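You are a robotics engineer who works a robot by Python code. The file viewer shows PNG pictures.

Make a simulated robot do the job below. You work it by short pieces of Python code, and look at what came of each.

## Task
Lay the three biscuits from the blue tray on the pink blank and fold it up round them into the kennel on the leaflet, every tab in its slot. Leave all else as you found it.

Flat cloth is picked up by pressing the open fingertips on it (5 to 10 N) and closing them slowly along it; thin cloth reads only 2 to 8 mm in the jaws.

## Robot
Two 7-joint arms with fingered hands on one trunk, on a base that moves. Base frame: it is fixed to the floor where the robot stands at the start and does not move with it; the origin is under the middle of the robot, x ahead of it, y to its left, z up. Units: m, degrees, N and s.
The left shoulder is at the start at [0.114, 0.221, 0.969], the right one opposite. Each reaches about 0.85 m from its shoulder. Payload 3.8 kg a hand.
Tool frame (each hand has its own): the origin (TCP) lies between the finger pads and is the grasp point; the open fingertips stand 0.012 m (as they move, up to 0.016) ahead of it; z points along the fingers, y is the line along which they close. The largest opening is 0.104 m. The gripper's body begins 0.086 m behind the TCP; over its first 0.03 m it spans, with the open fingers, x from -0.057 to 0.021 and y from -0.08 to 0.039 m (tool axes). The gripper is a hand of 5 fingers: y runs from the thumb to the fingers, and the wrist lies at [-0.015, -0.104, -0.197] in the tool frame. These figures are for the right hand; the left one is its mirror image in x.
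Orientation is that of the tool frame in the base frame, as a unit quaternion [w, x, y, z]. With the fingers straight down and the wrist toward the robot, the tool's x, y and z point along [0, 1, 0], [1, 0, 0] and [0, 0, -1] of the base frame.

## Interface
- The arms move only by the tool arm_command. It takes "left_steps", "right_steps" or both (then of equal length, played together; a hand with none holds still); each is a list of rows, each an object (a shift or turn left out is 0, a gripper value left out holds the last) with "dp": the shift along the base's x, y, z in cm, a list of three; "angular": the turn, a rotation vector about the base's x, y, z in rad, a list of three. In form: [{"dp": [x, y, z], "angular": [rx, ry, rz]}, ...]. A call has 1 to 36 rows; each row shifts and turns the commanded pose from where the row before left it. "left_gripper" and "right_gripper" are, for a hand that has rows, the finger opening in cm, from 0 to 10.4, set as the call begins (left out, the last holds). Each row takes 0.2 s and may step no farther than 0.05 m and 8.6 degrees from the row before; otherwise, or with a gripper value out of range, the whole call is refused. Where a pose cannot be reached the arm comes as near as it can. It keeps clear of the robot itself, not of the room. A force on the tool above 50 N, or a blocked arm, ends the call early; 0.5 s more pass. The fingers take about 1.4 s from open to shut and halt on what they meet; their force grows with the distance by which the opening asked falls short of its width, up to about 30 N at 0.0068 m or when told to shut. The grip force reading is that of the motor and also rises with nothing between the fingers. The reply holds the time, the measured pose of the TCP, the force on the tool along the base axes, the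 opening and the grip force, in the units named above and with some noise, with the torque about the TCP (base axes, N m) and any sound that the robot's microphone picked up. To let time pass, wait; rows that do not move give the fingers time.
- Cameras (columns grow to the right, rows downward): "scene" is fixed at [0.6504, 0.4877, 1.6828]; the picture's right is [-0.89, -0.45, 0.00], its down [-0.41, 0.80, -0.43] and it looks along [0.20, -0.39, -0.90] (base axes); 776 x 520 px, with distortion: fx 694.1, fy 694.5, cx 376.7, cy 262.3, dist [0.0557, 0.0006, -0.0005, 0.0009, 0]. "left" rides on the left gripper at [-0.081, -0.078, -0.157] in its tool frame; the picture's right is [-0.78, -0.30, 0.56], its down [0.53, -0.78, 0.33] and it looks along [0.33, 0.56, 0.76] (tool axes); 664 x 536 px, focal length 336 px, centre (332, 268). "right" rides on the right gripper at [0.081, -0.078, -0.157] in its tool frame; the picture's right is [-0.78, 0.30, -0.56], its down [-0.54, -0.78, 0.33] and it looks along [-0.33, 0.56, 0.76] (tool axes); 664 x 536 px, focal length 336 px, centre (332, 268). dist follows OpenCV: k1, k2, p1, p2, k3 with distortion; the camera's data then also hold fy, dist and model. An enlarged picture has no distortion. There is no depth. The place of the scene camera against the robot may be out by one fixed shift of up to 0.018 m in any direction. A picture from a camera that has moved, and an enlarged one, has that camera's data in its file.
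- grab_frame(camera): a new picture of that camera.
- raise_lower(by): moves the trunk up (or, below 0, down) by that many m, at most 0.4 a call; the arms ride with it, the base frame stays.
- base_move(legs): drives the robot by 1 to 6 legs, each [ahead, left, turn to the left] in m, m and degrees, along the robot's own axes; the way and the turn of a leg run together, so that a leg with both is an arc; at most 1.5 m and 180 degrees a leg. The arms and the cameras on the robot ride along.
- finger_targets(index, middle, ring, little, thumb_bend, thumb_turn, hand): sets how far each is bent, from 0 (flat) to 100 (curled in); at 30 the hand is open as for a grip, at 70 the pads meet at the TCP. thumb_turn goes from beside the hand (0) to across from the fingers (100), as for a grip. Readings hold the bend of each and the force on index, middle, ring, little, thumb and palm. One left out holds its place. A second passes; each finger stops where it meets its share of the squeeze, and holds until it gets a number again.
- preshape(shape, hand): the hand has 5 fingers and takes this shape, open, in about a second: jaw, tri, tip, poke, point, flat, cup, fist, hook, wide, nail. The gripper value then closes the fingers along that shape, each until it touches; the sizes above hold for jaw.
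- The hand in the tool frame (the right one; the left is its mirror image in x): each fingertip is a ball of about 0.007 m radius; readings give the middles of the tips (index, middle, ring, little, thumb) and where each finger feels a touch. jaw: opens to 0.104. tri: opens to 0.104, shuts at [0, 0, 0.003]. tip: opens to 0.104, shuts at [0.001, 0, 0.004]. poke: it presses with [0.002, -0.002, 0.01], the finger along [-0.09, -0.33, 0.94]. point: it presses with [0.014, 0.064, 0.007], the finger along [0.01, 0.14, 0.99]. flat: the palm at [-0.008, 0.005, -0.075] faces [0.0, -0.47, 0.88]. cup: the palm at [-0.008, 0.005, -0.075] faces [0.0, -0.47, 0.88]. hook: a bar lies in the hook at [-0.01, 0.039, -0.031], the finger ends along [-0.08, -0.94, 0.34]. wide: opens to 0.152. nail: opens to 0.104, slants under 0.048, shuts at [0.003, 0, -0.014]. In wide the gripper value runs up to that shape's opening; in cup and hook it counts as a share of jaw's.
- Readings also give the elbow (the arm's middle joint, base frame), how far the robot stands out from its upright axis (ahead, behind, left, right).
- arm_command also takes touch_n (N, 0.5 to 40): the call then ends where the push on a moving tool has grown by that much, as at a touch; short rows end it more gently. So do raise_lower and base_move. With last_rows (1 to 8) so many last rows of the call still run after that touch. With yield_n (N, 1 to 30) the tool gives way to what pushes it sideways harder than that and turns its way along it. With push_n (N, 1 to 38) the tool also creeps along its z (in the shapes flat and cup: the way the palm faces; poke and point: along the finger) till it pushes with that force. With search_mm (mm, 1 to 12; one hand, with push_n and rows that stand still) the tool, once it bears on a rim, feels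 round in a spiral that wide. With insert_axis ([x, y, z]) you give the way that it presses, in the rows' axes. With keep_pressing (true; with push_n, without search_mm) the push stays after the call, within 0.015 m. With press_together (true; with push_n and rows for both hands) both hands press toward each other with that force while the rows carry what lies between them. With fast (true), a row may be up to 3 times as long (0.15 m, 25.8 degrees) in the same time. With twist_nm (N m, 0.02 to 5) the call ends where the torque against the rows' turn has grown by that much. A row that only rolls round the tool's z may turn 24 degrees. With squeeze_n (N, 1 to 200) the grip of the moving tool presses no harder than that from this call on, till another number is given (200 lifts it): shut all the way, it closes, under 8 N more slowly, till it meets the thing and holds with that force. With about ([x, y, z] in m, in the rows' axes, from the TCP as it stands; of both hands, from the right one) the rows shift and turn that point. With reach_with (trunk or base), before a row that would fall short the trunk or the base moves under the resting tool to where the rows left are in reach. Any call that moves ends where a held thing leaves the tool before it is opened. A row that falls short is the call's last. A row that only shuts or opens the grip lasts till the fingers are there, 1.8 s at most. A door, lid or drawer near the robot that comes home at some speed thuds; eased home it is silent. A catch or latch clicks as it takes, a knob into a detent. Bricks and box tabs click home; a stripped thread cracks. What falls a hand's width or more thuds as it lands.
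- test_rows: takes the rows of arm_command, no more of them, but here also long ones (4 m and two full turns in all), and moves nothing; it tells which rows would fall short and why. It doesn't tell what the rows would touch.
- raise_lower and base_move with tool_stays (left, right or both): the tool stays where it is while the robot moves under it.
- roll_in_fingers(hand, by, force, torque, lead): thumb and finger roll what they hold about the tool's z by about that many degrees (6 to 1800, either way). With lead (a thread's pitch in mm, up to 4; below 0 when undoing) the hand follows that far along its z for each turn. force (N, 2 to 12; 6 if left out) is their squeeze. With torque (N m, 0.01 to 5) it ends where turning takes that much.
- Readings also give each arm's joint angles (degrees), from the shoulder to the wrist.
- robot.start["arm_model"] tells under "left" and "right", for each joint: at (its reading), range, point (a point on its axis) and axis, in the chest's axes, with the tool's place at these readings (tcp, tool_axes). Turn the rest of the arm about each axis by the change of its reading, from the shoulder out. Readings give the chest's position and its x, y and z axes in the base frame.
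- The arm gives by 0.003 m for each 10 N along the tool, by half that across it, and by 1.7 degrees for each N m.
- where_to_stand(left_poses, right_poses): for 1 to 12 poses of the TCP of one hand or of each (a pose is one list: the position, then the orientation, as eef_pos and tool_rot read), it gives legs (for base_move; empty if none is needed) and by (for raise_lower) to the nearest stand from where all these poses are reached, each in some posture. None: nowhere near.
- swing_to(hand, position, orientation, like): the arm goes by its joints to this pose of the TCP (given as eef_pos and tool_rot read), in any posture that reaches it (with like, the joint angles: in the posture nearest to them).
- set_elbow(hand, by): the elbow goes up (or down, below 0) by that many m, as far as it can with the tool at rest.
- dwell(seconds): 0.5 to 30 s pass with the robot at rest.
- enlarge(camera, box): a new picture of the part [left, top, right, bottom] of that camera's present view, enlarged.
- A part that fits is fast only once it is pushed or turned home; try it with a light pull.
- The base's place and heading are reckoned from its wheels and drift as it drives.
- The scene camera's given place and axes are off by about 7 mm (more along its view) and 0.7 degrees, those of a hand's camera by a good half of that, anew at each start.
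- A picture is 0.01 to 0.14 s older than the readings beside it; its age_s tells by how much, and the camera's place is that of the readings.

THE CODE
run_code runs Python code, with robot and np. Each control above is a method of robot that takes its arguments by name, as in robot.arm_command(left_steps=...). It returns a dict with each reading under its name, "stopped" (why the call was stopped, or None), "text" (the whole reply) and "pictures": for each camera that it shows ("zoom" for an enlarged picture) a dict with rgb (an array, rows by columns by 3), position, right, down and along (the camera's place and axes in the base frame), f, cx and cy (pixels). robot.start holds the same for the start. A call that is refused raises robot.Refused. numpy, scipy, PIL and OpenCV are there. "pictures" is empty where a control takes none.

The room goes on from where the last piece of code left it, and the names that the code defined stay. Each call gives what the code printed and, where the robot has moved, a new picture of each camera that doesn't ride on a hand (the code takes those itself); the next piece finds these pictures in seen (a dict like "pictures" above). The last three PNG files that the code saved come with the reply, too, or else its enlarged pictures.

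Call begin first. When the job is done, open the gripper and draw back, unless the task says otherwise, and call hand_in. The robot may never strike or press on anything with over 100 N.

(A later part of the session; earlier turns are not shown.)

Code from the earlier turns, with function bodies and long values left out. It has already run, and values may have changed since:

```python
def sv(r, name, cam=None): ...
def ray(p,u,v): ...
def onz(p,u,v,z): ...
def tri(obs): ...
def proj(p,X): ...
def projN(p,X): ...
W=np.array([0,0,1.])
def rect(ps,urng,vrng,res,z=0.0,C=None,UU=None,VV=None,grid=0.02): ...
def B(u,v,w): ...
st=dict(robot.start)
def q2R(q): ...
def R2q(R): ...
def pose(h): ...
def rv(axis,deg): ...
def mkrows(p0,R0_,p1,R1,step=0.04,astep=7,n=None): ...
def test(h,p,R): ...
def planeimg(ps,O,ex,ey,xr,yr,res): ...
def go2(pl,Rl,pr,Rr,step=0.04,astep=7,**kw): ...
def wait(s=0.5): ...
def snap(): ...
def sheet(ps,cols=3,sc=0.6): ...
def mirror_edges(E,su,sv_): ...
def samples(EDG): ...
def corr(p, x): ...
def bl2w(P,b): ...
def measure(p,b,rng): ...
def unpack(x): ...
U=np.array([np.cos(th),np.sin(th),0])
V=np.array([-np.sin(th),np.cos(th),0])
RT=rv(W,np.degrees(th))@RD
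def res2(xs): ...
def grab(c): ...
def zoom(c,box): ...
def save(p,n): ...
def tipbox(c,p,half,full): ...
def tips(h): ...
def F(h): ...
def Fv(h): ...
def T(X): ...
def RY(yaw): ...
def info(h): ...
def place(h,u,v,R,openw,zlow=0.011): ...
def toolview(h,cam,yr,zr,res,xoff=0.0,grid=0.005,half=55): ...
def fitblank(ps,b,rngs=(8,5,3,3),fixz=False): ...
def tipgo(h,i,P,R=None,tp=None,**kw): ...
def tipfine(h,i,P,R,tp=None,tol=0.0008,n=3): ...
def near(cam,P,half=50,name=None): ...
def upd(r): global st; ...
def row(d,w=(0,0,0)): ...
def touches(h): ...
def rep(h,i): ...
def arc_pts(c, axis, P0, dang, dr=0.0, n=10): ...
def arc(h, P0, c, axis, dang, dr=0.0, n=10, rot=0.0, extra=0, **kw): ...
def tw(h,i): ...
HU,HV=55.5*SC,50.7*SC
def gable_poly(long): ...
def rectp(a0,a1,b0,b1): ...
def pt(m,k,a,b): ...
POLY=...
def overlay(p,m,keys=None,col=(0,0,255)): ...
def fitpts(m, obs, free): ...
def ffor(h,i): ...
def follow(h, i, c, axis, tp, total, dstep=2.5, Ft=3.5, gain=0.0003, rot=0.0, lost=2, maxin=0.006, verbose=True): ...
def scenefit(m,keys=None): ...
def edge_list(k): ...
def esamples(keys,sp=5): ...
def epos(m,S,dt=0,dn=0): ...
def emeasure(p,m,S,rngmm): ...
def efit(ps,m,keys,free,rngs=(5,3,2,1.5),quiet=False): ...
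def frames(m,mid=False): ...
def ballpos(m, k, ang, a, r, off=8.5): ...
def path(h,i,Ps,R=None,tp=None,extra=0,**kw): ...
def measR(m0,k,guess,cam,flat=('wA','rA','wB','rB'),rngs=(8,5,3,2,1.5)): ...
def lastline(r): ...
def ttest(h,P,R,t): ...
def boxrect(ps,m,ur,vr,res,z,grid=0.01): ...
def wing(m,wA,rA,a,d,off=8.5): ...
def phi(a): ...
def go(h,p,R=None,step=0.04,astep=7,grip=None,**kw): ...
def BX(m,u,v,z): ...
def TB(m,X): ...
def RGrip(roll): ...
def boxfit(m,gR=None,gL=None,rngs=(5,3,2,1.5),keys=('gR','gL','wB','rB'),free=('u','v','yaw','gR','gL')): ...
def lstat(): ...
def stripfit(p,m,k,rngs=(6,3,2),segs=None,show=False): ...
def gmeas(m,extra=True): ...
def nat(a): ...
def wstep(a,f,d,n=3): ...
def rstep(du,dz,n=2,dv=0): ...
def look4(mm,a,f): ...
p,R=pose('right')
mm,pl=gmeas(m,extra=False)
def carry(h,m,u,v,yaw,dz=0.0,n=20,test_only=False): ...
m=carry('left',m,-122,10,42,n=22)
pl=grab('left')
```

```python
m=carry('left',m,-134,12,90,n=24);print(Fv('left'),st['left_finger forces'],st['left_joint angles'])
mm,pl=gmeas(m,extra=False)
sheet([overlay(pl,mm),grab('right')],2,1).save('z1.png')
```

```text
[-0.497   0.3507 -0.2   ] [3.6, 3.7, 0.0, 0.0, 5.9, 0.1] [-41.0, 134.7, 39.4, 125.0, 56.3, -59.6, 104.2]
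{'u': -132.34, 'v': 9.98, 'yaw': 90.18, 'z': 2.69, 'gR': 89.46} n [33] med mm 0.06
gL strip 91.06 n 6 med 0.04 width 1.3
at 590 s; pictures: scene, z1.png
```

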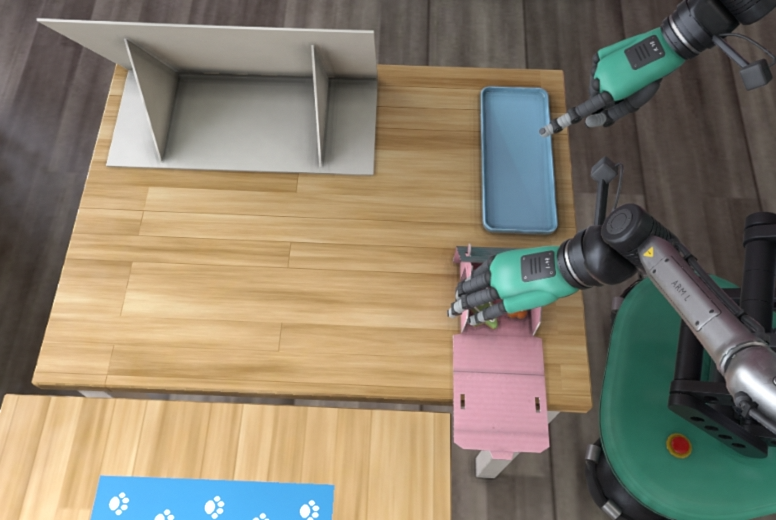

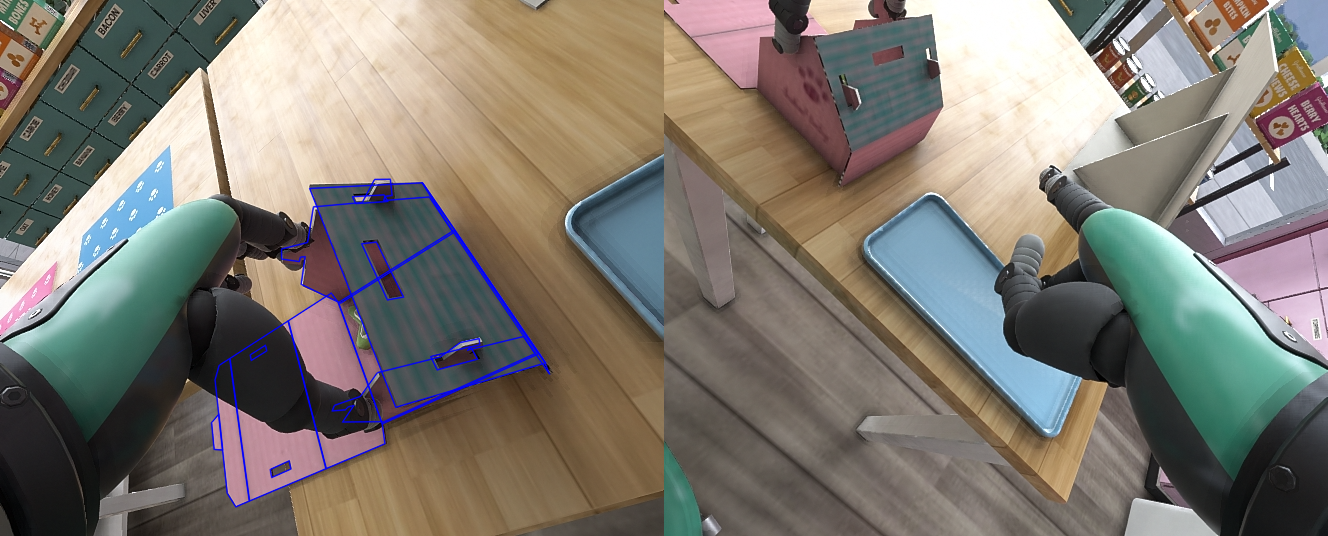

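```python
m=dict(mm,z=1.9,gR=90,gL=90)
upd(robot.arm_command(left_steps=[row(-W*0.0005)]*3+[{}]));print(Fv('left'))
upd(robot.finger_targets(hand='left',index=20,middle=18,ring=18,little=18,thumb_bend=18));wait(1.5);lstat()
p,R=pose('left');go('left',p+0.03*W,R,step=0.005);lstat()
go('left',p+0.085*W,R,step=0.015)
go('left',B(-0.14,0.17,0.19),RY(-25),step=0.02)
upd(robot.arm_command(left_steps=[{}],squeeze_n=200))
go('right',B(-0.26,-0.22,0.18),RY(10),step=0.02)
r=upd(robot.base_move(legs=[[0.0,0.01,15]]));print(st['robot x, y, heading'],T(st['chest position']))
info('left');info('right')
```

```text
[0.571  0.7238 0.7   ]
[[21.7, -58.4, 78.4], [39.1, -75.9, 80.1], [30.8, 76.1, 84.9]] [0.0, 0.0, 0.0, 0.0, 0.0, 0.0] tcp [29.2  3.6 80.2] w 0.1194 []
[[20.9, -67.7, 113.9], [37.6, -74.8, 110.6], [26.9, 70.6, 111.8]] [0.0, 0.0, 0.0, 0.0, 0.1, 0.0] tcp [ 27.7   4.7 110.7] w 0.1246 []
[0.1872, -0.1636, 25.5] [-0.6363  0.0027  0.3465]
left tcp [-199.9  313.   190. ] F [ 0.3  0.2 -0.6] w 0.1272 ff [0.1, 0.0, 0.0, 0.0, 0.1, 0.0] t 602.6
right tcp [-216.5  -98.2  181.9] F [-0.3  0.   0.3] w 0.0489 ff [0.1, 0.0, 0.0, 0.0, 0.1, 0.0] t 602.6
at 603 s; pictures: scene
```

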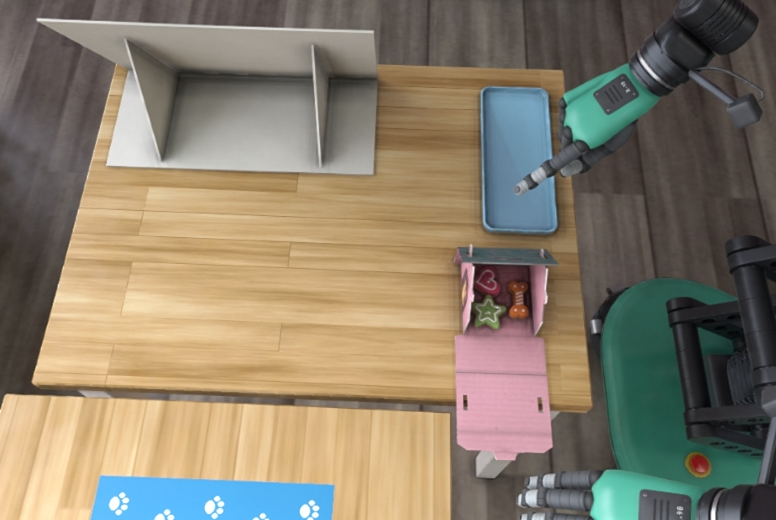

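```python
go('left',B(-0.13,0.26,0.13),rv(U,-20)@RY(-80),step=0.02,astep=6)
upd(robot.preshape(shape='nail',hand='left'));upd(robot.arm_command(left_steps=[{},{}],left_gripper=4))
upd(robot.finger_targets(hand='left',index=93));wait(1.5);print(st['left_fingertips'],st['left_joint angles'])
upd(robot.preshape(shape='wide',hand='right'));upd(robot.arm_command(right_steps=[{},{}],right_gripper=13.0))
go('right',B(-0.135,-0.05,0.18),RY(0),step=0.02);wait(0.5)
print(st['right_fingertips'],st['right_bend'],st['right_joint angles'])
pl=grab('left');pr=grab('right');zs=zoom('scene',[400,220,610,470])
m.update(u=-137,v=12,yaw=90)
ms=efit([zs],m,['wB','rB','fl'],['u','v','yaw'],rngs=(8,5,3,2))
mL=efit([pl],ms,['wB','rB','fl'],['u','v','yaw'],rngs=(8,5,3,2))
mR=efit([pr],ms,['wB','rB','fl'],['u','v','yaw'],rngs=(8,5,3,2))
sheet([overlay(pl,mL),overlay(pr,mR)],2,1).save('z1.png');save(overlay(zs,ms),'z2.png')
```

```text
[[-0.0039, -0.0139, -0.0444], [0.0093, -0.0042, -0.0473], [0.0251, -0.0078, -0.0556], [0.037, -0.0079, -0.0626], [-0.001, -0.0284, -0.0149]] [-55.9, 117.3, 50.4, 81.2, 164.9, -63.2, -91.3]
[[0.0064, 0.0701, -0.004], [-0.0107, 0.0715, -0.0036], [-0.0271, 0.0736, -0.008], [-0.0433, 0.0679, -0.0263], [-0.0005, -0.0734, -0.0064]] [23.0, 23.0, 21.0, 15.0, 0.0, 100.0] [102.4, 37.1, -82.7, 112.8, 56.5, -87.0, 74.6]
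{'u': -132.99, 'v': 10.19, 'yaw': 90.73} n [58] med mm 0.09
{'u': -130.98, 'v': 9.77, 'yaw': 91.06} n [64] med mm 0.16
{'u': -133.55, 'v': 10.39, 'yaw': 90.65} n [26] med mm 0.11
at 616 s; pictures: scene, z1.png, z2.png
```

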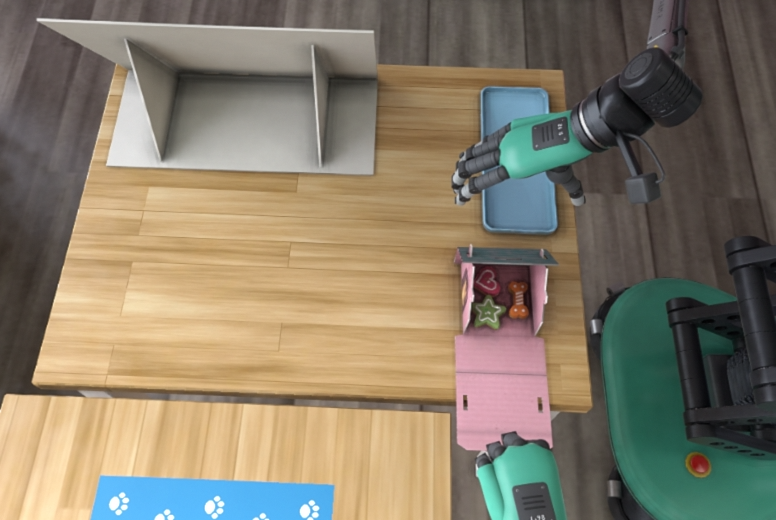

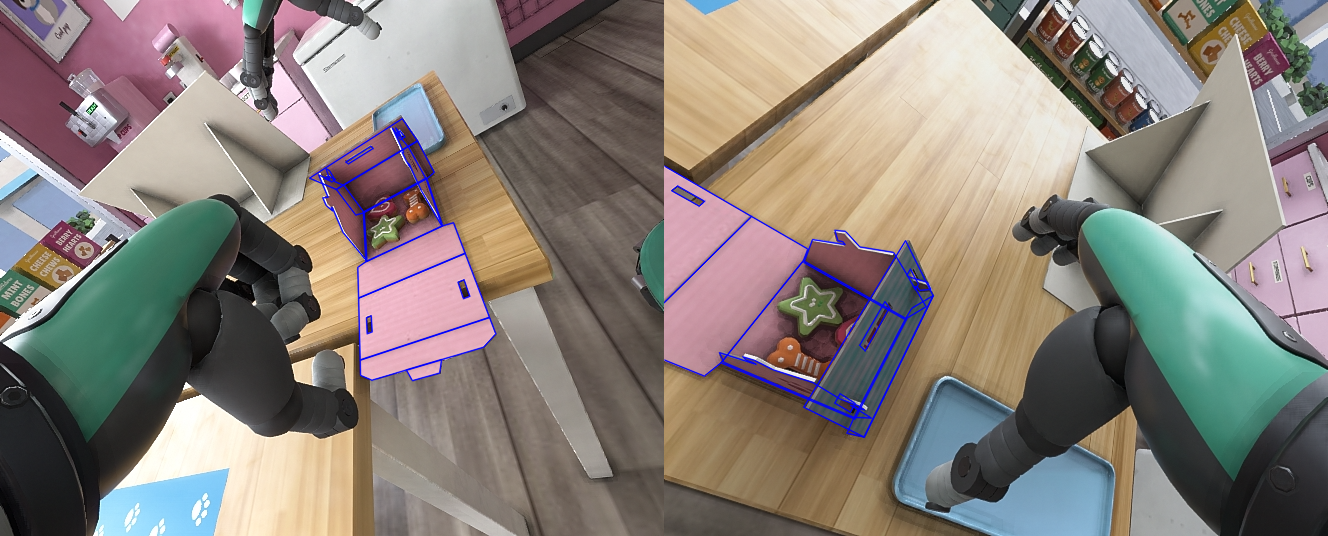

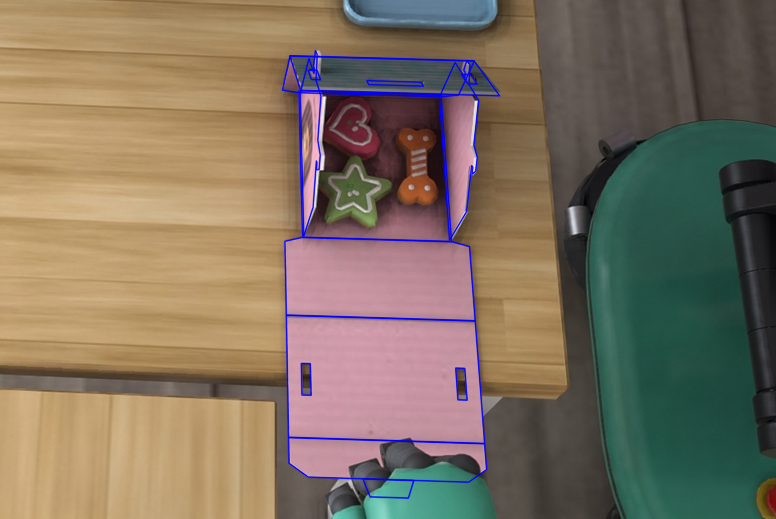

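```python
m=dict(ms,u=-132.5,v=10.1,yaw=90.75)
r=upd(robot.set_elbow(hand='left',by=-0.2));print(st['left_joint angles'],T(st['left_elbow']))
SEGB=[((52,56.2),(35,73.2)),((19,89),(2,106))]
for cam,half in(('right',110),('scene',55)):
    z=near(cam,pt(m,'base',45,0)+0.04*W,half)
    mz=efit([z],m,['wB','rB'],['u','v','yaw'],rngs=(4,3,2))
    for k in('gR','gL'): mz=stripfit(z,mz,k,segs=SEGB,rngs=(5,3,2))
    save(overlay(z,mz,['gR','gL','base','wB']),'z_%s.png'%cam)
```

```text
[-66.3, 115.1, 64.2, 80.6, 157.5, -64.6, -87.2] [-0.4513  0.4764  0.3559]
{'u': -133.66, 'v': 10.17, 'yaw': 90.32} n [13] med mm 0.09
gR strip 90.82 n 16 med 0.02 width 1.6
code85:20: RuntimeWarning: invalid value encountered in divide
  w=((c[:,0]-c[:,1])/c[:,0]<0.10)&((c[:,0]-c[:,2])/c[:,0]<0.15)&(c[:,0]>105)
gL strip 91.66 n 14 med 0.02 width 2.1
{'u': -132.93, 'v': 10.09, 'yaw': 90.98} n [13] med mm 0.21
gR strip 91.91 n 12 med 0.05 width 1.9
gL strip 91.08 n 13 med 0.04 width 1.7
at 617 s; pictures: scene, z_right.png, z_scene.png
```

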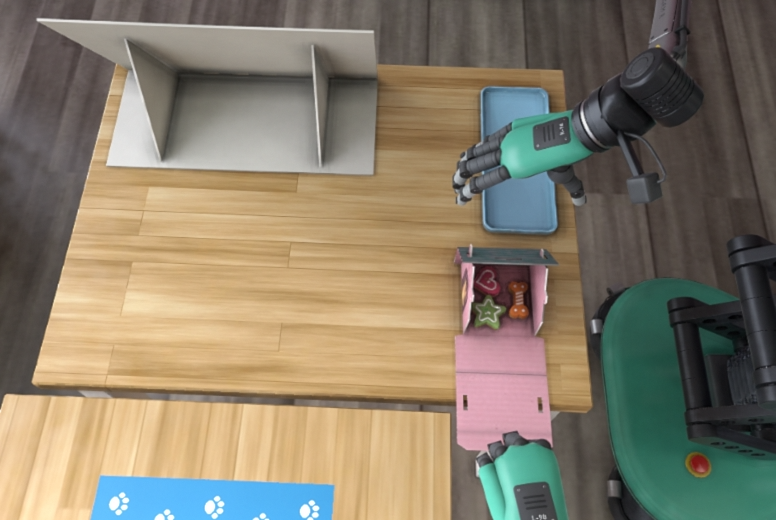

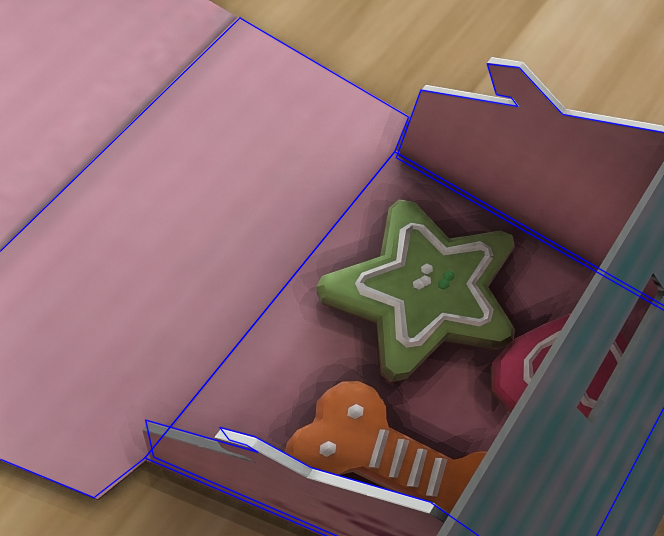

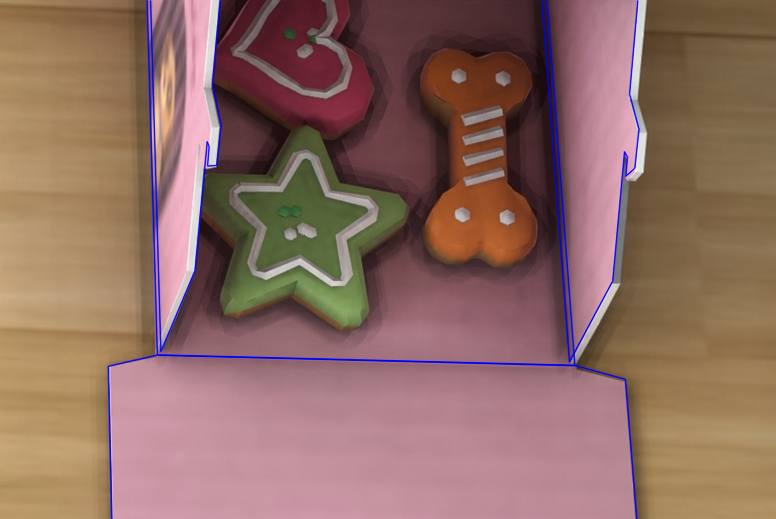

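```python
import warnings;warnings.filterwarnings('ignore')
def gscene(m,name=None):
    z=zoom('scene',[425,235,585,375])
    mz=efit([z],m,['wB','rB'],['u','v','yaw'],rngs=(4,3,2),quiet=True)
    for k in('gR','gL'): mz=stripfit(z,mz,k,segs=SEGB,rngs=(5,3,2))
    if name: save(overlay(z,mz,['gR','gL','base','wB']),name)
    return mz
m.update(gR=91.3,gL=91.3)
gscene(m);wait(20);gscene(m,'z1.png')
RTL=rv(U,-20)@RY(-90)
print(ttest('left',B(-0.135,0.27,-0.012),RTL,st['left_fingertips'][4]))
p,R=pose('left')
try:
    r=upd(robot.swing_to(hand='left',position=[float(x) for x in B(-0.16,0.30,0.20)],orientation=R2q(RTL),like=[50,50,-50,100,100,-70,-60]))
    print(st['left_joint angles'],T(st['left_elbow']))
except Exception as e: print('ref',e)
```

```text
gR strip 91.85 n 15 med 0.09 width 2.0
gL strip 91.14 n 15 med 0.04 width 2.0
gR strip 91.86 n 15 med 0.08 width 2.0
gL strip 91.13 n 15 med 0.02 width 1.9
left hand would fall short: row 2, 3 (row 2: joint 1, 5 at its end (1 is at the shoulder); short by 0.047 m and 3.0 degrees; another posture of the arm reaches the last pose; with reach_with the robot looks for a place from which the rows are in reach)
[61.8, 59.8, -28.4, 79.9, 122.6, -95.9, -70.9] [-0.4593  0.4701  0.2525]
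at 641 s; pictures: scene, z1.png
```

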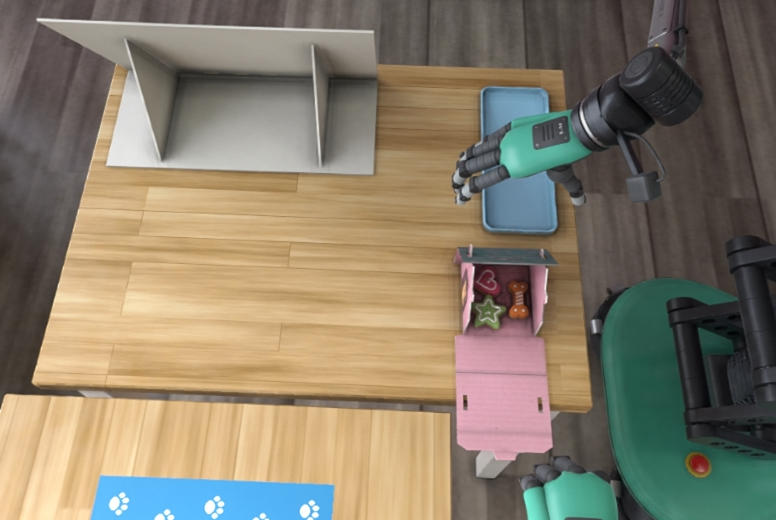

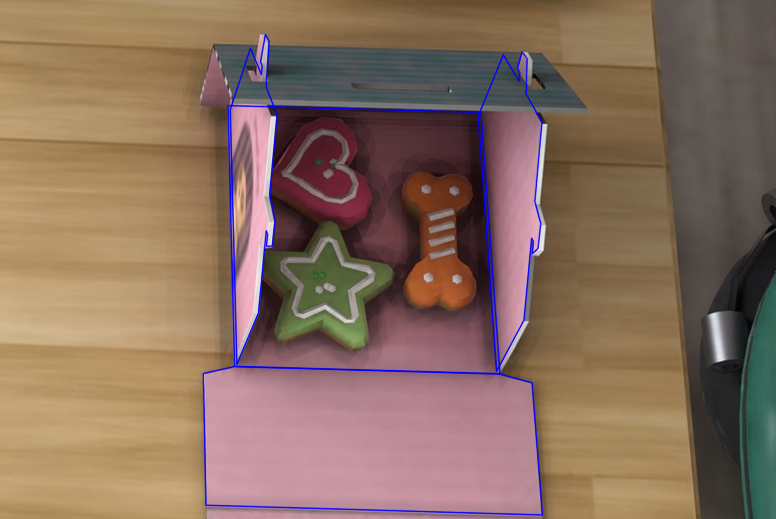

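```python
m=dict(m,gR=91.6,gL=91.2)
upd(robot.preshape(shape='jaw',hand='right'));wait(0.5)
RJ=rv(V,3)@RT
print(st['right_fingertips'])
z=zoom('scene',[440,190,620,440]);rect([z],(-0.27,-0.05),(-0.13,0.25),0.0005,z=0.0,grid=0.01).save('z1.png')
PD=B(-0.140,0.140,0)
tipgo('right',1,PD+0.17*W,RJ,step=0.02)
tipgo('right',1,PD+0.025*W,RJ,step=0.015)
tipfine('right',1,PD+0.02*W,RJ);print((T(tips('right'))*1000).round(1))
tipgo('right',1,PD+0.004*W,RJ,step=0.001,touch_n=2);rep('right',1)
r=upd(robot.arm_command(right_steps=[{}]*5,push_n=4));rep('right',1)
r=upd(robot.arm_command(right_steps=[row(-V*0.002)]*15+[{}],push_n=4));rep('right',1)
z=zoom('scene',[420,200,620,450]);ms=efit([z],dict(m,v=-20),['wB','rB','fl'],['u','v','yaw'],rngs=(8,5,3,2));save(overlay(z,ms),'z2.png')
```

```text
[[0.0064, 0.0586, 0.0024], [-0.0101, 0.0589, 0.0041], [-0.0265, 0.0598, -0.0003], [-0.0437, 0.0553, -0.0179], [-0.0001, -0.0597, 0.0013]]
[[-141.8  155.6   21.1]
 [-141.6  139.1   19.4]
 [-140.6  122.7   23.8]
 [-144.3  105.6   41.6]
 [-259.9  149.8   28.4]]
STOPPED: stopped in row 12 (right hand): the force on the tool changed by as much as was asked; the commanded pose now 
right tip [-139.   140.3    8.7] F [-0.3 -0.8  0.5] ff [0.0, 1.0, 0.0, 0.0, 0.0, 0.0] touch [[-136.8, 142.8, 1.3]]
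right tip [-139.5  140.2   10.6] F [-0.1  0.2  2.5] ff [0.0, 3.3, 0.0, 0.0, 0.0, 0.1] touch [[-137.4, 143.0, 1.8]]
right tip [-139.9  109.9   10.3] F [-1.3  1.5  3.3] ff [0.0, 4.0, 0.0, 0.1, 0.0, 0.0] touch [[-137.8, 110.8, 2.1]]
{'u': -133.13, 'v': -20.6, 'yaw': 90.89} n [36] med mm 0.10
at 660 s; pictures: scene, z1.png, z2.png
```

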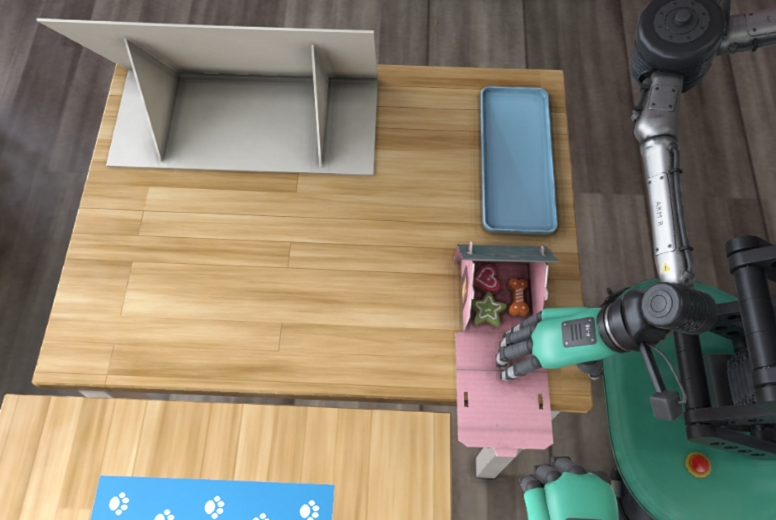

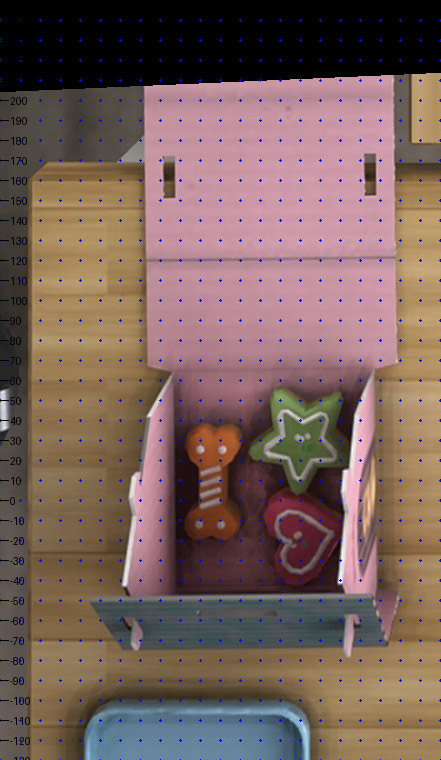

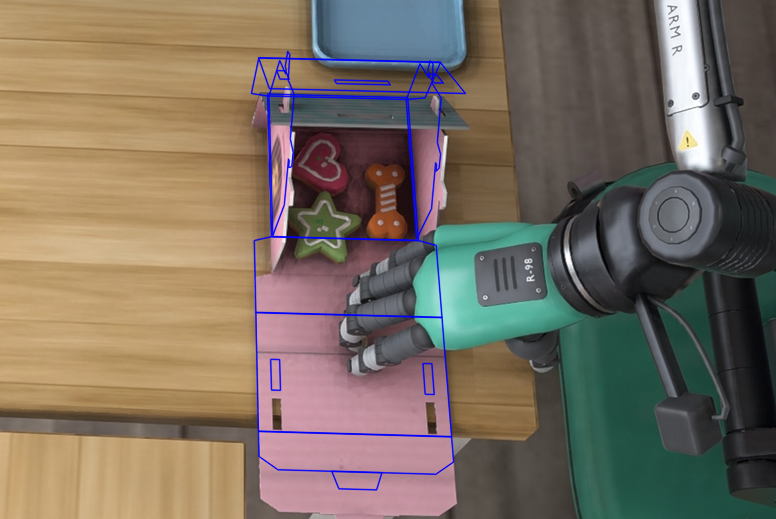

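```python
p,R=pose('right');go('right',p+0.02*W,R,step=0.004);go('right',p+0.06*W+0.035*V,R,step=0.015)
upd(robot.preshape(shape='point',hand='right'));upd(robot.finger_targets(hand='right',index=24,middle=24));wait(2.5)
print(st['right_fingertips'],st['right_bend'])
z=zoom('scene',[420,200,620,470]);ms=efit([z],dict(m,v=5),['wB','rB','fl'],['u','v','yaw'],rngs=(8,5,3,2));m.update(u=ms['u'],v=ms['v'],yaw=ms['yaw'])
RJ=rv(V,-6)@RT
PD=B(-0.136,0.138,0)
tipgo('right',1,PD+0.025*W,RJ,step=0.015)
tipfine('right',1,PD+0.02*W,RJ);print((T(tips('right'))*1000).round(1))
tipgo('right',1,PD+0.004*W,RJ,step=0.001,touch_n=2);rep('right',1)
r=upd(robot.arm_command(right_steps=[{}]*5,push_n=4));rep('right',1)
r=upd(robot.arm_command(right_steps=[row(-V*0.002)]*12+[{}],push_n=4));rep('right',1)
z=zoom('scene',[420,200,620,450]);ms=efit([z],dict(m,v=m['v']-23),['wB','rB','fl'],['u','v','yaw'],rngs=(8,5,3,2));save(overlay(z,ms),'z2.png')
```

```text
[[0.0076, 0.0677, -0.0018], [-0.0105, 0.0693, 0.0019], [-0.0256, -0.01, -0.0641], [-0.037, -0.0101, -0.066], [0.0175, 0.0309, -0.0259]] [24.0, 24.0, 100.0, 99.0, 93.0, 94.0]
{'u': -133.38, 'v': 5.85, 'yaw': 90.96} n [53] med mm 0.14
[[-140.1  157.2   24.7]
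 [-138.   139.1   21.2]
 [-223.8  123.9   78.5]
 [-224.1  112.5   80.4]
 [-179.3  167.    44.7]]
STOPPED: stopped in row 18 (right hand): the force on the tool changed by as much as was asked; the commanded pose now 
right tip [-135.6  138.5    8. ] F [-0.8 -1.2  2. ] ff [0.0, 2.1, 0.1, 0.0, 0.0, 0.0] touch [[-132.0, 139.6, 1.4]]
right tip [-135.4  137.2    8.5] F [-0.4  0.4  4.7] ff [0.0, 4.2, 0.0, 0.1, 0.0, 0.1] touch [[-131.2, 137.5, 2.9]]
right tip [-134.1  111.2    7.8] F [-0.5 -1.5  2.7] ff [0.0, 2.6, 0.1, 0.0, 0.0, 0.1] touch [[-129.3, 113.9, 2.0]]
{'u': -134.13, 'v': -15.29, 'yaw': 90.22} n [52] med mm 0.15
at 682 s; pictures: scene, z2.png
```

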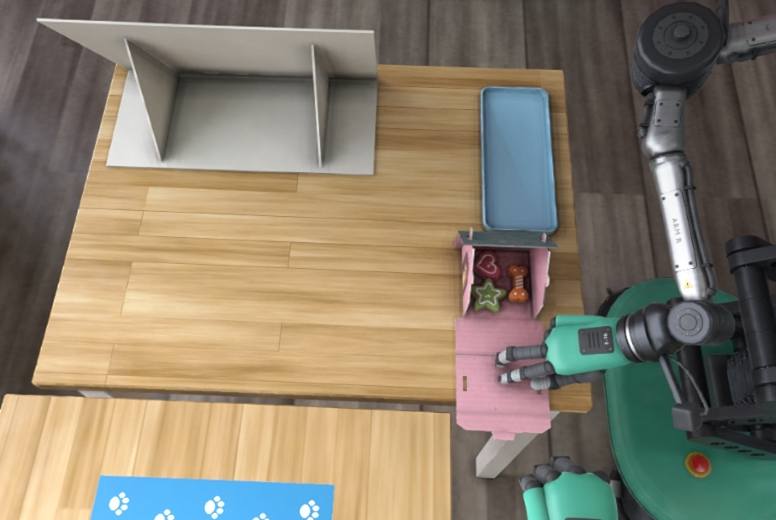

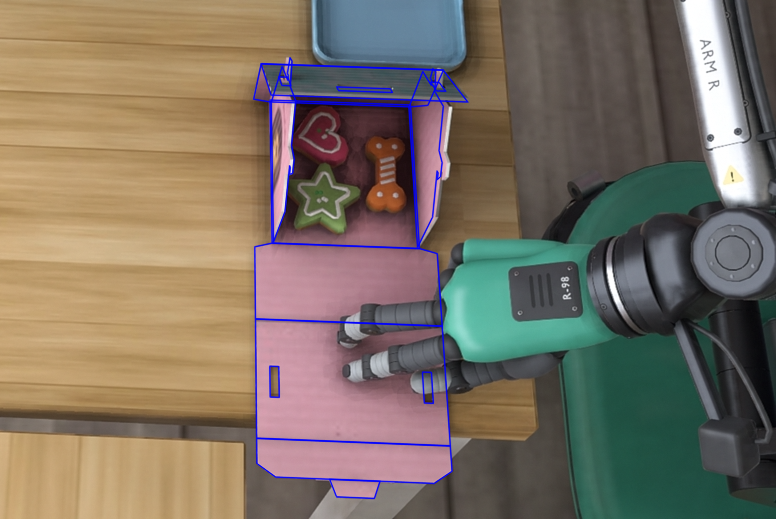

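```python
m.update(u=ms['u'],v=ms['v'],yaw=ms['yaw'])
wait(0.5);rep('right',1)
def gscene(m,name=None):
    S=grab('scene');c=proj(S,pt(m,'base',25,0)+0.03*W)
    z=zoom('scene',[c[0]-90,c[1]-70,c[0]+90,c[1]+70])
    mz=efit([z],m,['wB','rB'],['u','v','yaw'],rngs=(4,3,2),quiet=True)
    for k in('gR','gL'): mz=stripfit(z,mz,k,segs=SEGB,rngs=(6,3,2))
    if name: save(overlay(z,mz,['gR','gL','base','wB']),name)
    return mz
gscene(m)
r=upd(robot.arm_command(right_steps=[row(-V*0.0015)]*9+[{}],push_n=4));rep('right',1)
z=zoom('scene',[420,190,620,440]);ms=efit([z],dict(m,v=m['v']-13),['wB','rB','fl'],['u','v','yaw'],rngs=(8,5,3,2));save(overlay(z,ms),'z2.png')
m.update(u=ms['u'],v=ms['v'],yaw=ms['yaw'])
gscene(m,'z1.png');
```

```text
right tip [-134.5  117.9    8.2] F [ 2.  -0.1  5.2] ff [0.0, 5.7, 0.0, 0.0, 0.0, 0.0] touch [[-131.7, 117.5, 1.9]]
gR strip 91.88 n 13 med 0.11 width 2.0
gL strip 88.51 n 10 med 0.04 width 2.1
right tip [-131.6  103.1    6.1] F [ 0.6 -1.3  4.1] ff [0.0, 4.6, 0.0, 0.1, 0.0, 0.0] touch [[-129.8, 102.8, 1.2]]
{'u': -136.64, 'v': -25.16, 'yaw': 90.11} n [49] med mm 0.14
gR strip 91.11 n 15 med 0.06 width 2.0
gL strip 89.37 n 11 med 0.02 width 2.1
at 685 s; pictures: scene, z2.png, z1.png
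```

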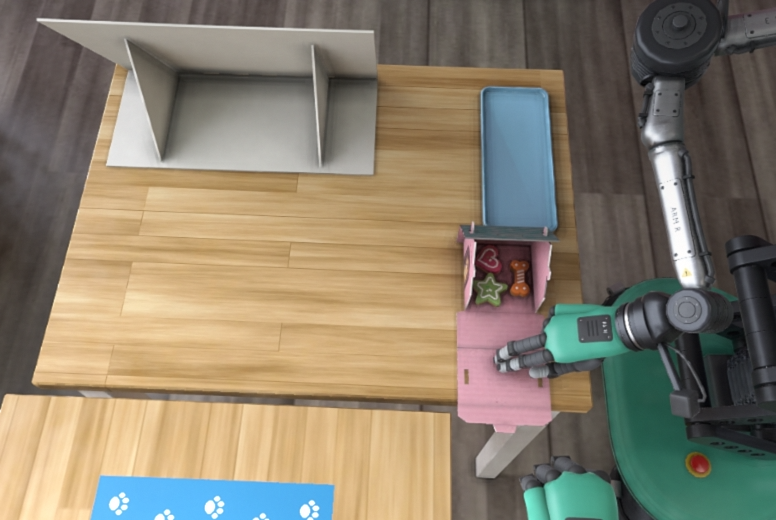

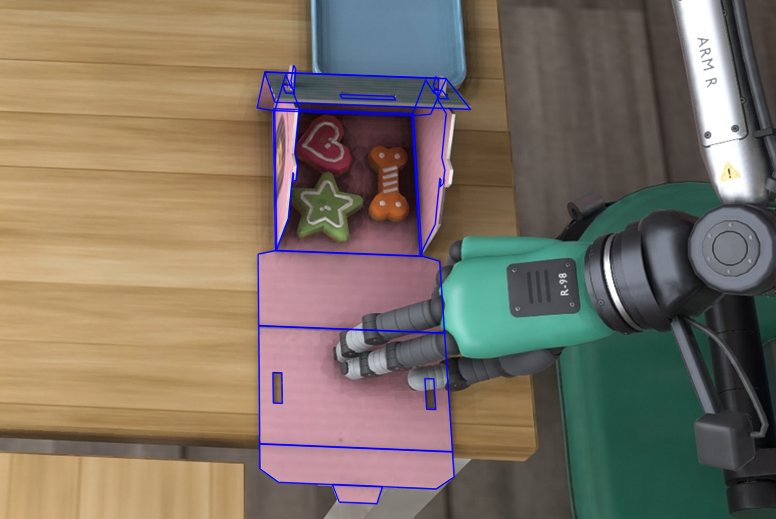

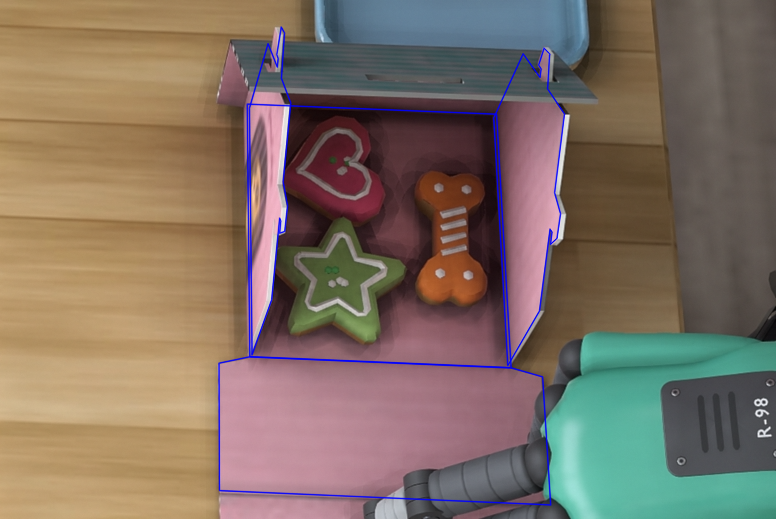

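```python
print(m)
print(st.keys())
p=grab('scene'); save(p,'s.png')
```

```text
{'u': -136.63686454485992, 'v': -25.1596714453318, 'yaw': 90.11213235175114, 'gR': 91.6, 'gL': 91.2, 'wA': 89.0, 'rA': 44.5, 'wB': 0.0, 'rB': 0.0, 'fl': 0.0, 'tb': 0.0, 'z': 1.9, 'hd': 1.0}
dict_keys(['stopped', 'text', 'time', 'left_eef_pos', 'left_tool_rot', 'left_force', 'left_ft_torque', 'left_grip_width', 'left_grasp_force', 'left_shape', 'left_bend', 'left_finger forces', 'left_fingertips', 'left_joint angles', 'left_elbow', 'right_eef_pos', 'right_tool_rot', 'right_force', 'right_ft_torque', 'right_grip_width', 'right_grasp_force', 'right_shape', 'right_bend', 'right_finger forces', 'right_fingertips', 'right_joint angles', 'right_elbow', 'trunk travel left (down, up)', 'robot x, y, heading', 'stands out', 'chest position', 'chest axes', 'pictures', 'arm_model', "left joints allow a turn about the tool's z of", "right joints allow a turn about the tool's z of", 'right hand out of reach, approached as far as the arm can', 'left_mean force', 'right_mean force', 'taken', 'right_touch', 'stopped in row 11 (right hand)', 'stopped in row 14 (right hand)', 'stopped in row 12 (right hand)', 'stopped in row 16 (right hand)', 'left_touch', 'left_still pressing with', 'stopped in row 10 (right hand)', 'stopped in row 17 (right hand)', 'right_still pressing with', 'stopped in row 11 (left hand)', 'stopped in row 20 (left hand)', 'stopped in row 4 (left hand)', 'left hand out of reach, approached as far as the arm can', 'stopped in row 18 (right hand)'])
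at 685 s; pictures: s.png
```

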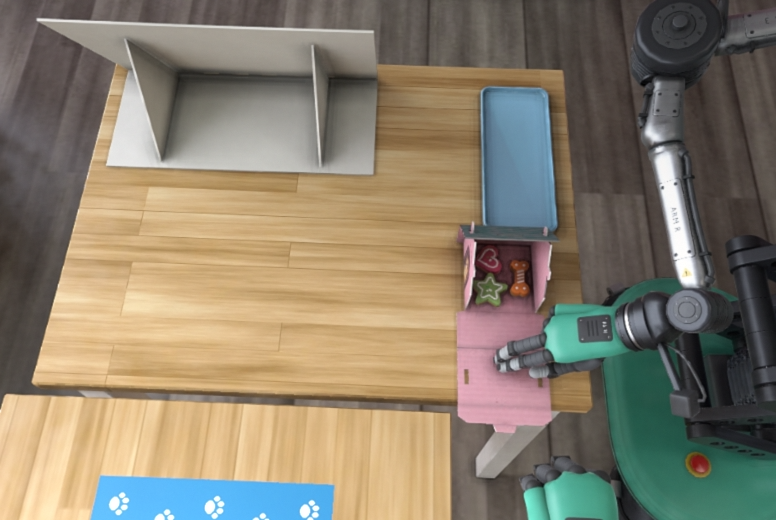

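```python
for k in POLY: print(k,[P.round(1).tolist() for P in POLY[k]])
print(HU,HV)
a=grab('left');b=grab('right');save(a,'l.png');save(b,'r.png')
z=zoom('scene',[420,200,640,460]);save(overlay(z,m),'z.png')
```

```text
base [[[-55.2, -50.4], [55.2, -50.4], [55.2, 50.4], [-55.2, 50.4]]]
gR [[[53.9, 0.0], [53.9, 54.3], [31.3, 77.2], [33.6, 79.6], [37.0, 76.5], [42.0, 88.8], [35.3, 96.3], [21.3, 87.0], [0.0, 108.0], [-21.3, 87.0], [-35.3, 96.3], [-42.0, 88.8], [-37.0, 76.5], [-33.6, 79.6], [-31.3, 77.2], [-53.9, 54.3], [-53.9, 0.0]]]
gL [[[53.9, 0.0], [53.9, 54.3], [31.3, 77.2], [33.6, 79.6], [37.0, 76.5], [39.0, 86.0], [32.6, 93.2], [21.3, 87.0], [0.0, 108.0], [-21.3, 87.0], [-32.6, 93.2], [-39.0, 86.0], [-37.0, 76.5], [-33.6, 79.6], [-31.3, 77.2], [-53.9, 54.3], [-53.9, 0.0]]]
wA [[[50.4, 0.0], [62.4, 3.2], [62.4, 55.0], [-62.4, 55.0], [-62.4, 3.2], [-50.4, 0.0]]]
wB [[[50.4, 0.0], [62.4, 3.2], [62.4, 55.0], [-62.4, 55.0], [-62.4, 3.2], [-50.4, 0.0]]]
rA [[[62.4, 0.0], [62.4, 76.6], [-62.4, 76.6], [-62.4, 0.0]], [[47.3, 32.2], [53.2, 32.2], [53.2, 53.0], [47.3, 53.0]], [[-53.2, 32.2], [-47.3, 32.2], [-47.3, 53.0], [-53.2, 53.0]], [[-17.4, 52.0], [17.4, 52.0], [17.4, 60.6], [-17.4, 60.6]]]
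rB [[[62.4, 0.0], [62.4, 80.6], [-62.4, 80.6], [-62.4, 0.0]], [[47.3, 32.2], [53.2, 32.2], [53.2, 53.0], [47.3, 53.0]], [[-53.2, 32.2], [-47.3, 32.2], [-47.3, 53.0], [-53.2, 53.0]]]
fl [[[62.4, 0.0], [62.4, 16.3], [50.4, 24.5], [-50.4, 24.5], [-62.4, 16.3], [-62.4, 0.0]]]
tb [[[16, 0], [12, 11], [-12, 11], [-16, 0]]]
55.1892 50.41608
at 685 s; pictures: l.png, r.png, z.png
```

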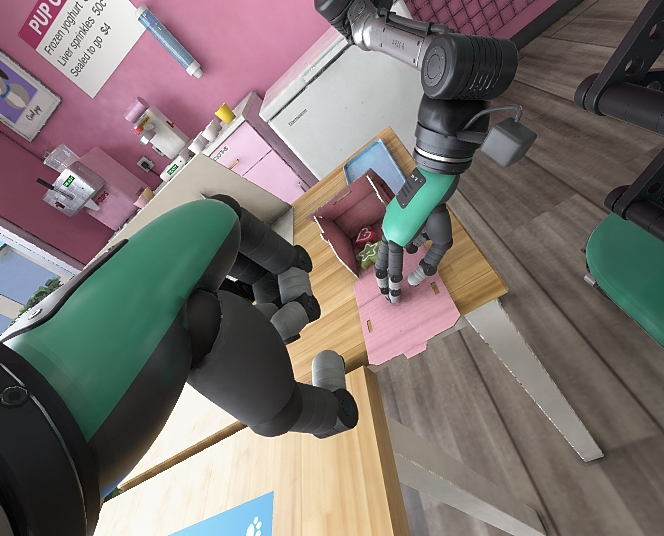

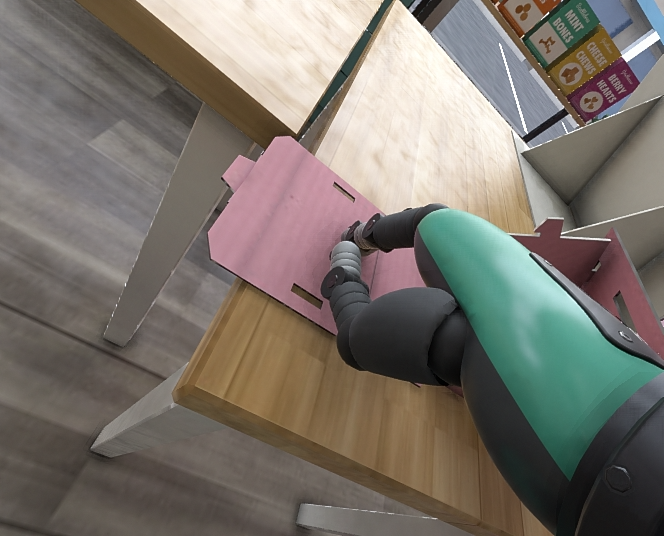

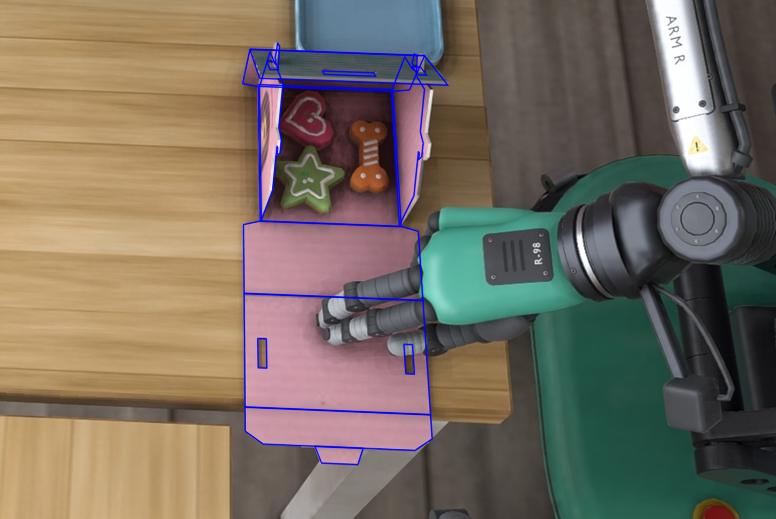

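```python
rep('right',1);print(st['right_fingertips'],st['right_bend'])
r=upd(robot.arm_command(right_steps=[row(W*0.0006)]*8+[{}]));rep('right',1);print(st['right_fingertips'])
r=upd(robot.arm_command(right_steps=[row(W*0.004)]*4+[{}]));rep('right',1);print(st['right_fingertips'])
print((T(tips('right'))*1000).round(1))
m2=gscene(m,'z.png');print(m2)
```

```text
right tip [-131.6  103.1    6.1] F [ 0.6 -1.3  4.1] ff [0.0, 4.6, 0.0, 0.1, 0.0, 0.0] touch [[-129.8, 102.8, 1.2]]
[[0.008, 0.0669, -0.0016], [-0.0044, 0.0718, 0.0031], [-0.0256, -0.01, -0.0641], [-0.037, -0.0101, -0.066], [0.0175, 0.0309, -0.0259]] [24.0, 23.0, 100.0, 99.0, 93.0, 93.0]
right tip [-133.2   97.1   12.3] F [-0.5  0.6 -0.4] ff [0.1, 0.0, 0.0, 0.1, 0.0, 0.0] touch []
[[0.0077, 0.0672, -0.0015], [-0.0125, 0.0707, 0.0009], [-0.0256, -0.01, -0.0641], [-0.037, -0.0101, -0.066], [0.0175, 0.0309, -0.0259]]
right tip [-132.4   98.    25.5] F [ 1.1  0.  -0.2] ff [0.1, 0.1, 0.0, 0.0, 0.0, 0.0] touch []
[[0.0077, 0.0672, -0.0015], [-0.0115, 0.0704, 0.0019], [-0.0256, -0.01, -0.0641], [-0.037, -0.0101, -0.066], [0.0175, 0.0309, -0.0259]]
[[-135.9  117.2   28.6]
 [-132.4   98.    25.5]
 [-219.3   83.9   82.6]
 [-219.6   72.5   84.5]
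 [-174.6  127.    48.9]]
gR strip 92.01 n 11 med 0.19 width 2.0
no strip
{'u': -135.83044185249273, 'v': -25.159727745750175, 'yaw': 90.44452559716308, 'gR': 92.00693014925376, 'gL': 91.2, 'wA': 89.0, 'rA': 44.5, 'wB': 0.0, 'rB': 0.0, 'fl': 0.0, 'tb': 0.0, 'z': 1.9, 'hd': 1.0}
at 688 s; pictures: scene, z.png
```

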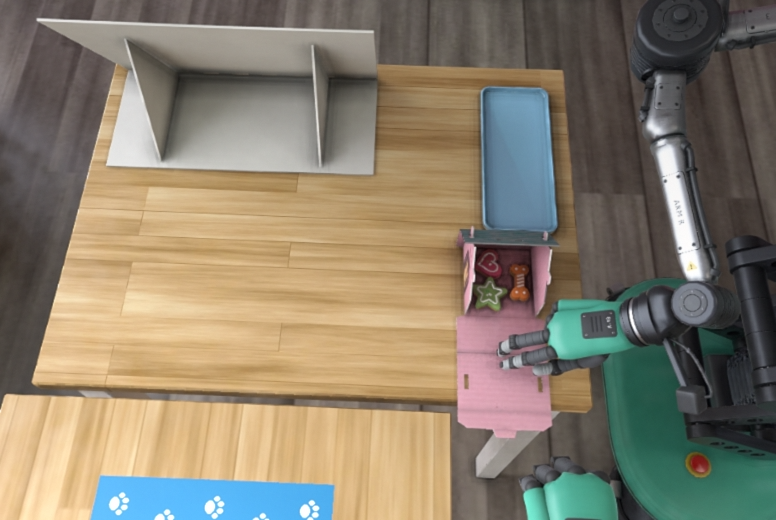

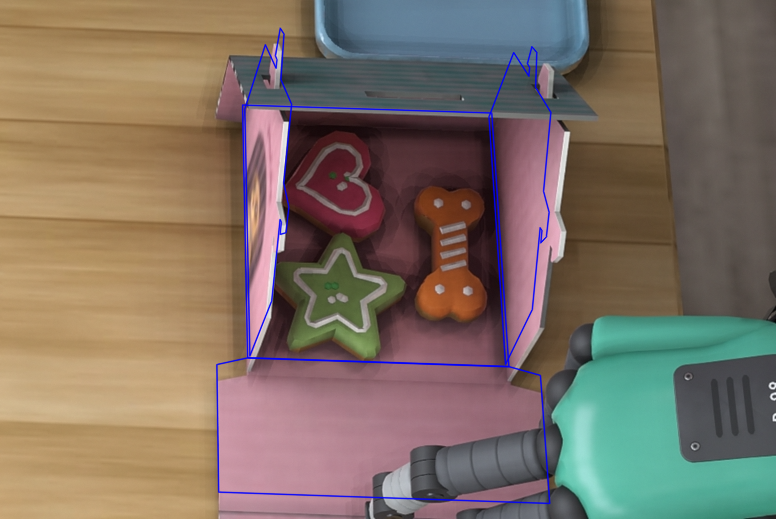

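```python
m.update(v=-19.5,gL=88.6,gR=91.6)
z=zoom('scene',[420,200,640,460])
m=efit([z],m,['wB','rB','fl','tb'],['u','v','yaw'],rngs=(5,3,2,1.5))
m2=gscene(m,'z2.png');print(m2)
save(overlay(z,m),'z.png')
print((T(pt(m,'fl',0,0))*1000).round(1),(T(pt(m,'tb',0,0))*1000).round(1),(T(pt(m,'tb',0,11))*1000).round(1))
```

```text
Traceback (most recent call last):
  File "code111", line 3, in <module>
    m=efit([z],m,['wB','rB','fl','tb'],['u','v','yaw'],rngs=(5,3,2,1.5))
  File "code48", line 43, in efit
    S=esamples(keys);m=dict(m)
  File "code48", line 16, in esamples
    for kk,a,b,c in edge_list(k):
                    ~~~~~~~~~^^^
TypeError: 'NoneType' object is not iterable
at 688 s; pictures: 861_zoom.png
```

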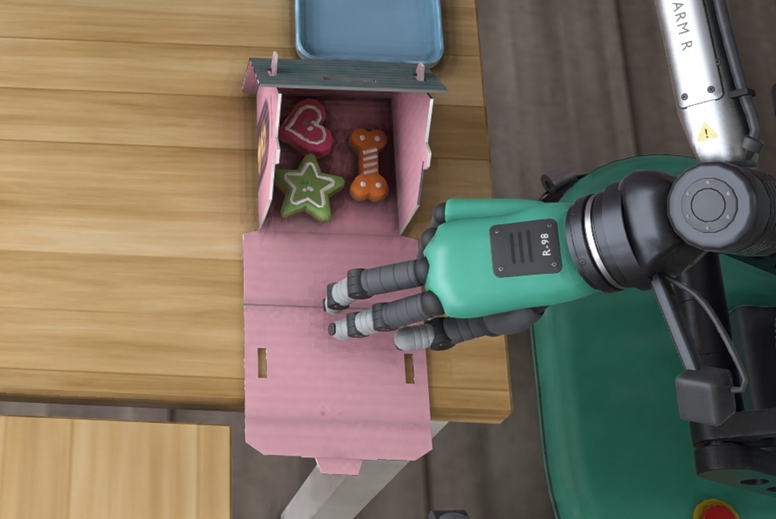

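```python
m=efit([z],m,['wB','rB','fl'],['u','v','yaw'],rngs=(5,3,2,1.5))
m2=gscene(m,'z2.png');print(m2)
save(overlay(z,m),'z.png')
print((T(pt(m,'fl',0,0))*1000).round(1),(T(pt(m,'tb',0,0))*1000).round(1),(T(pt(m,'tb',0,11))*1000).round(1))
```

```text
{'u': -136.18, 'v': -18.22, 'yaw': 90.18} n [54] med mm 0.14
gR strip 91.60 n 15 med 0.03 width 2.0
gL strip 88.68 n 8 med 0.03 width 2.1
{'u': -135.67178287212255, 'v': -18.2186654331196, 'yaw': 90.60643679622763, 'gR': 91.60339305365335, 'gL': 88.67603066415862, 'wA': 89.0, 'rA': 44.5, 'wB': 0.0, 'rB': 0.0, 'fl': 0.0, 'tb': 0.0, 'z': 1.9, 'hd': 1.0}
[-136.8  172.6    1.9] [-136.9  197.1    1.9] [-136.9  208.1    1.9]
at 688 s; pictures: z2.png, z.png
```

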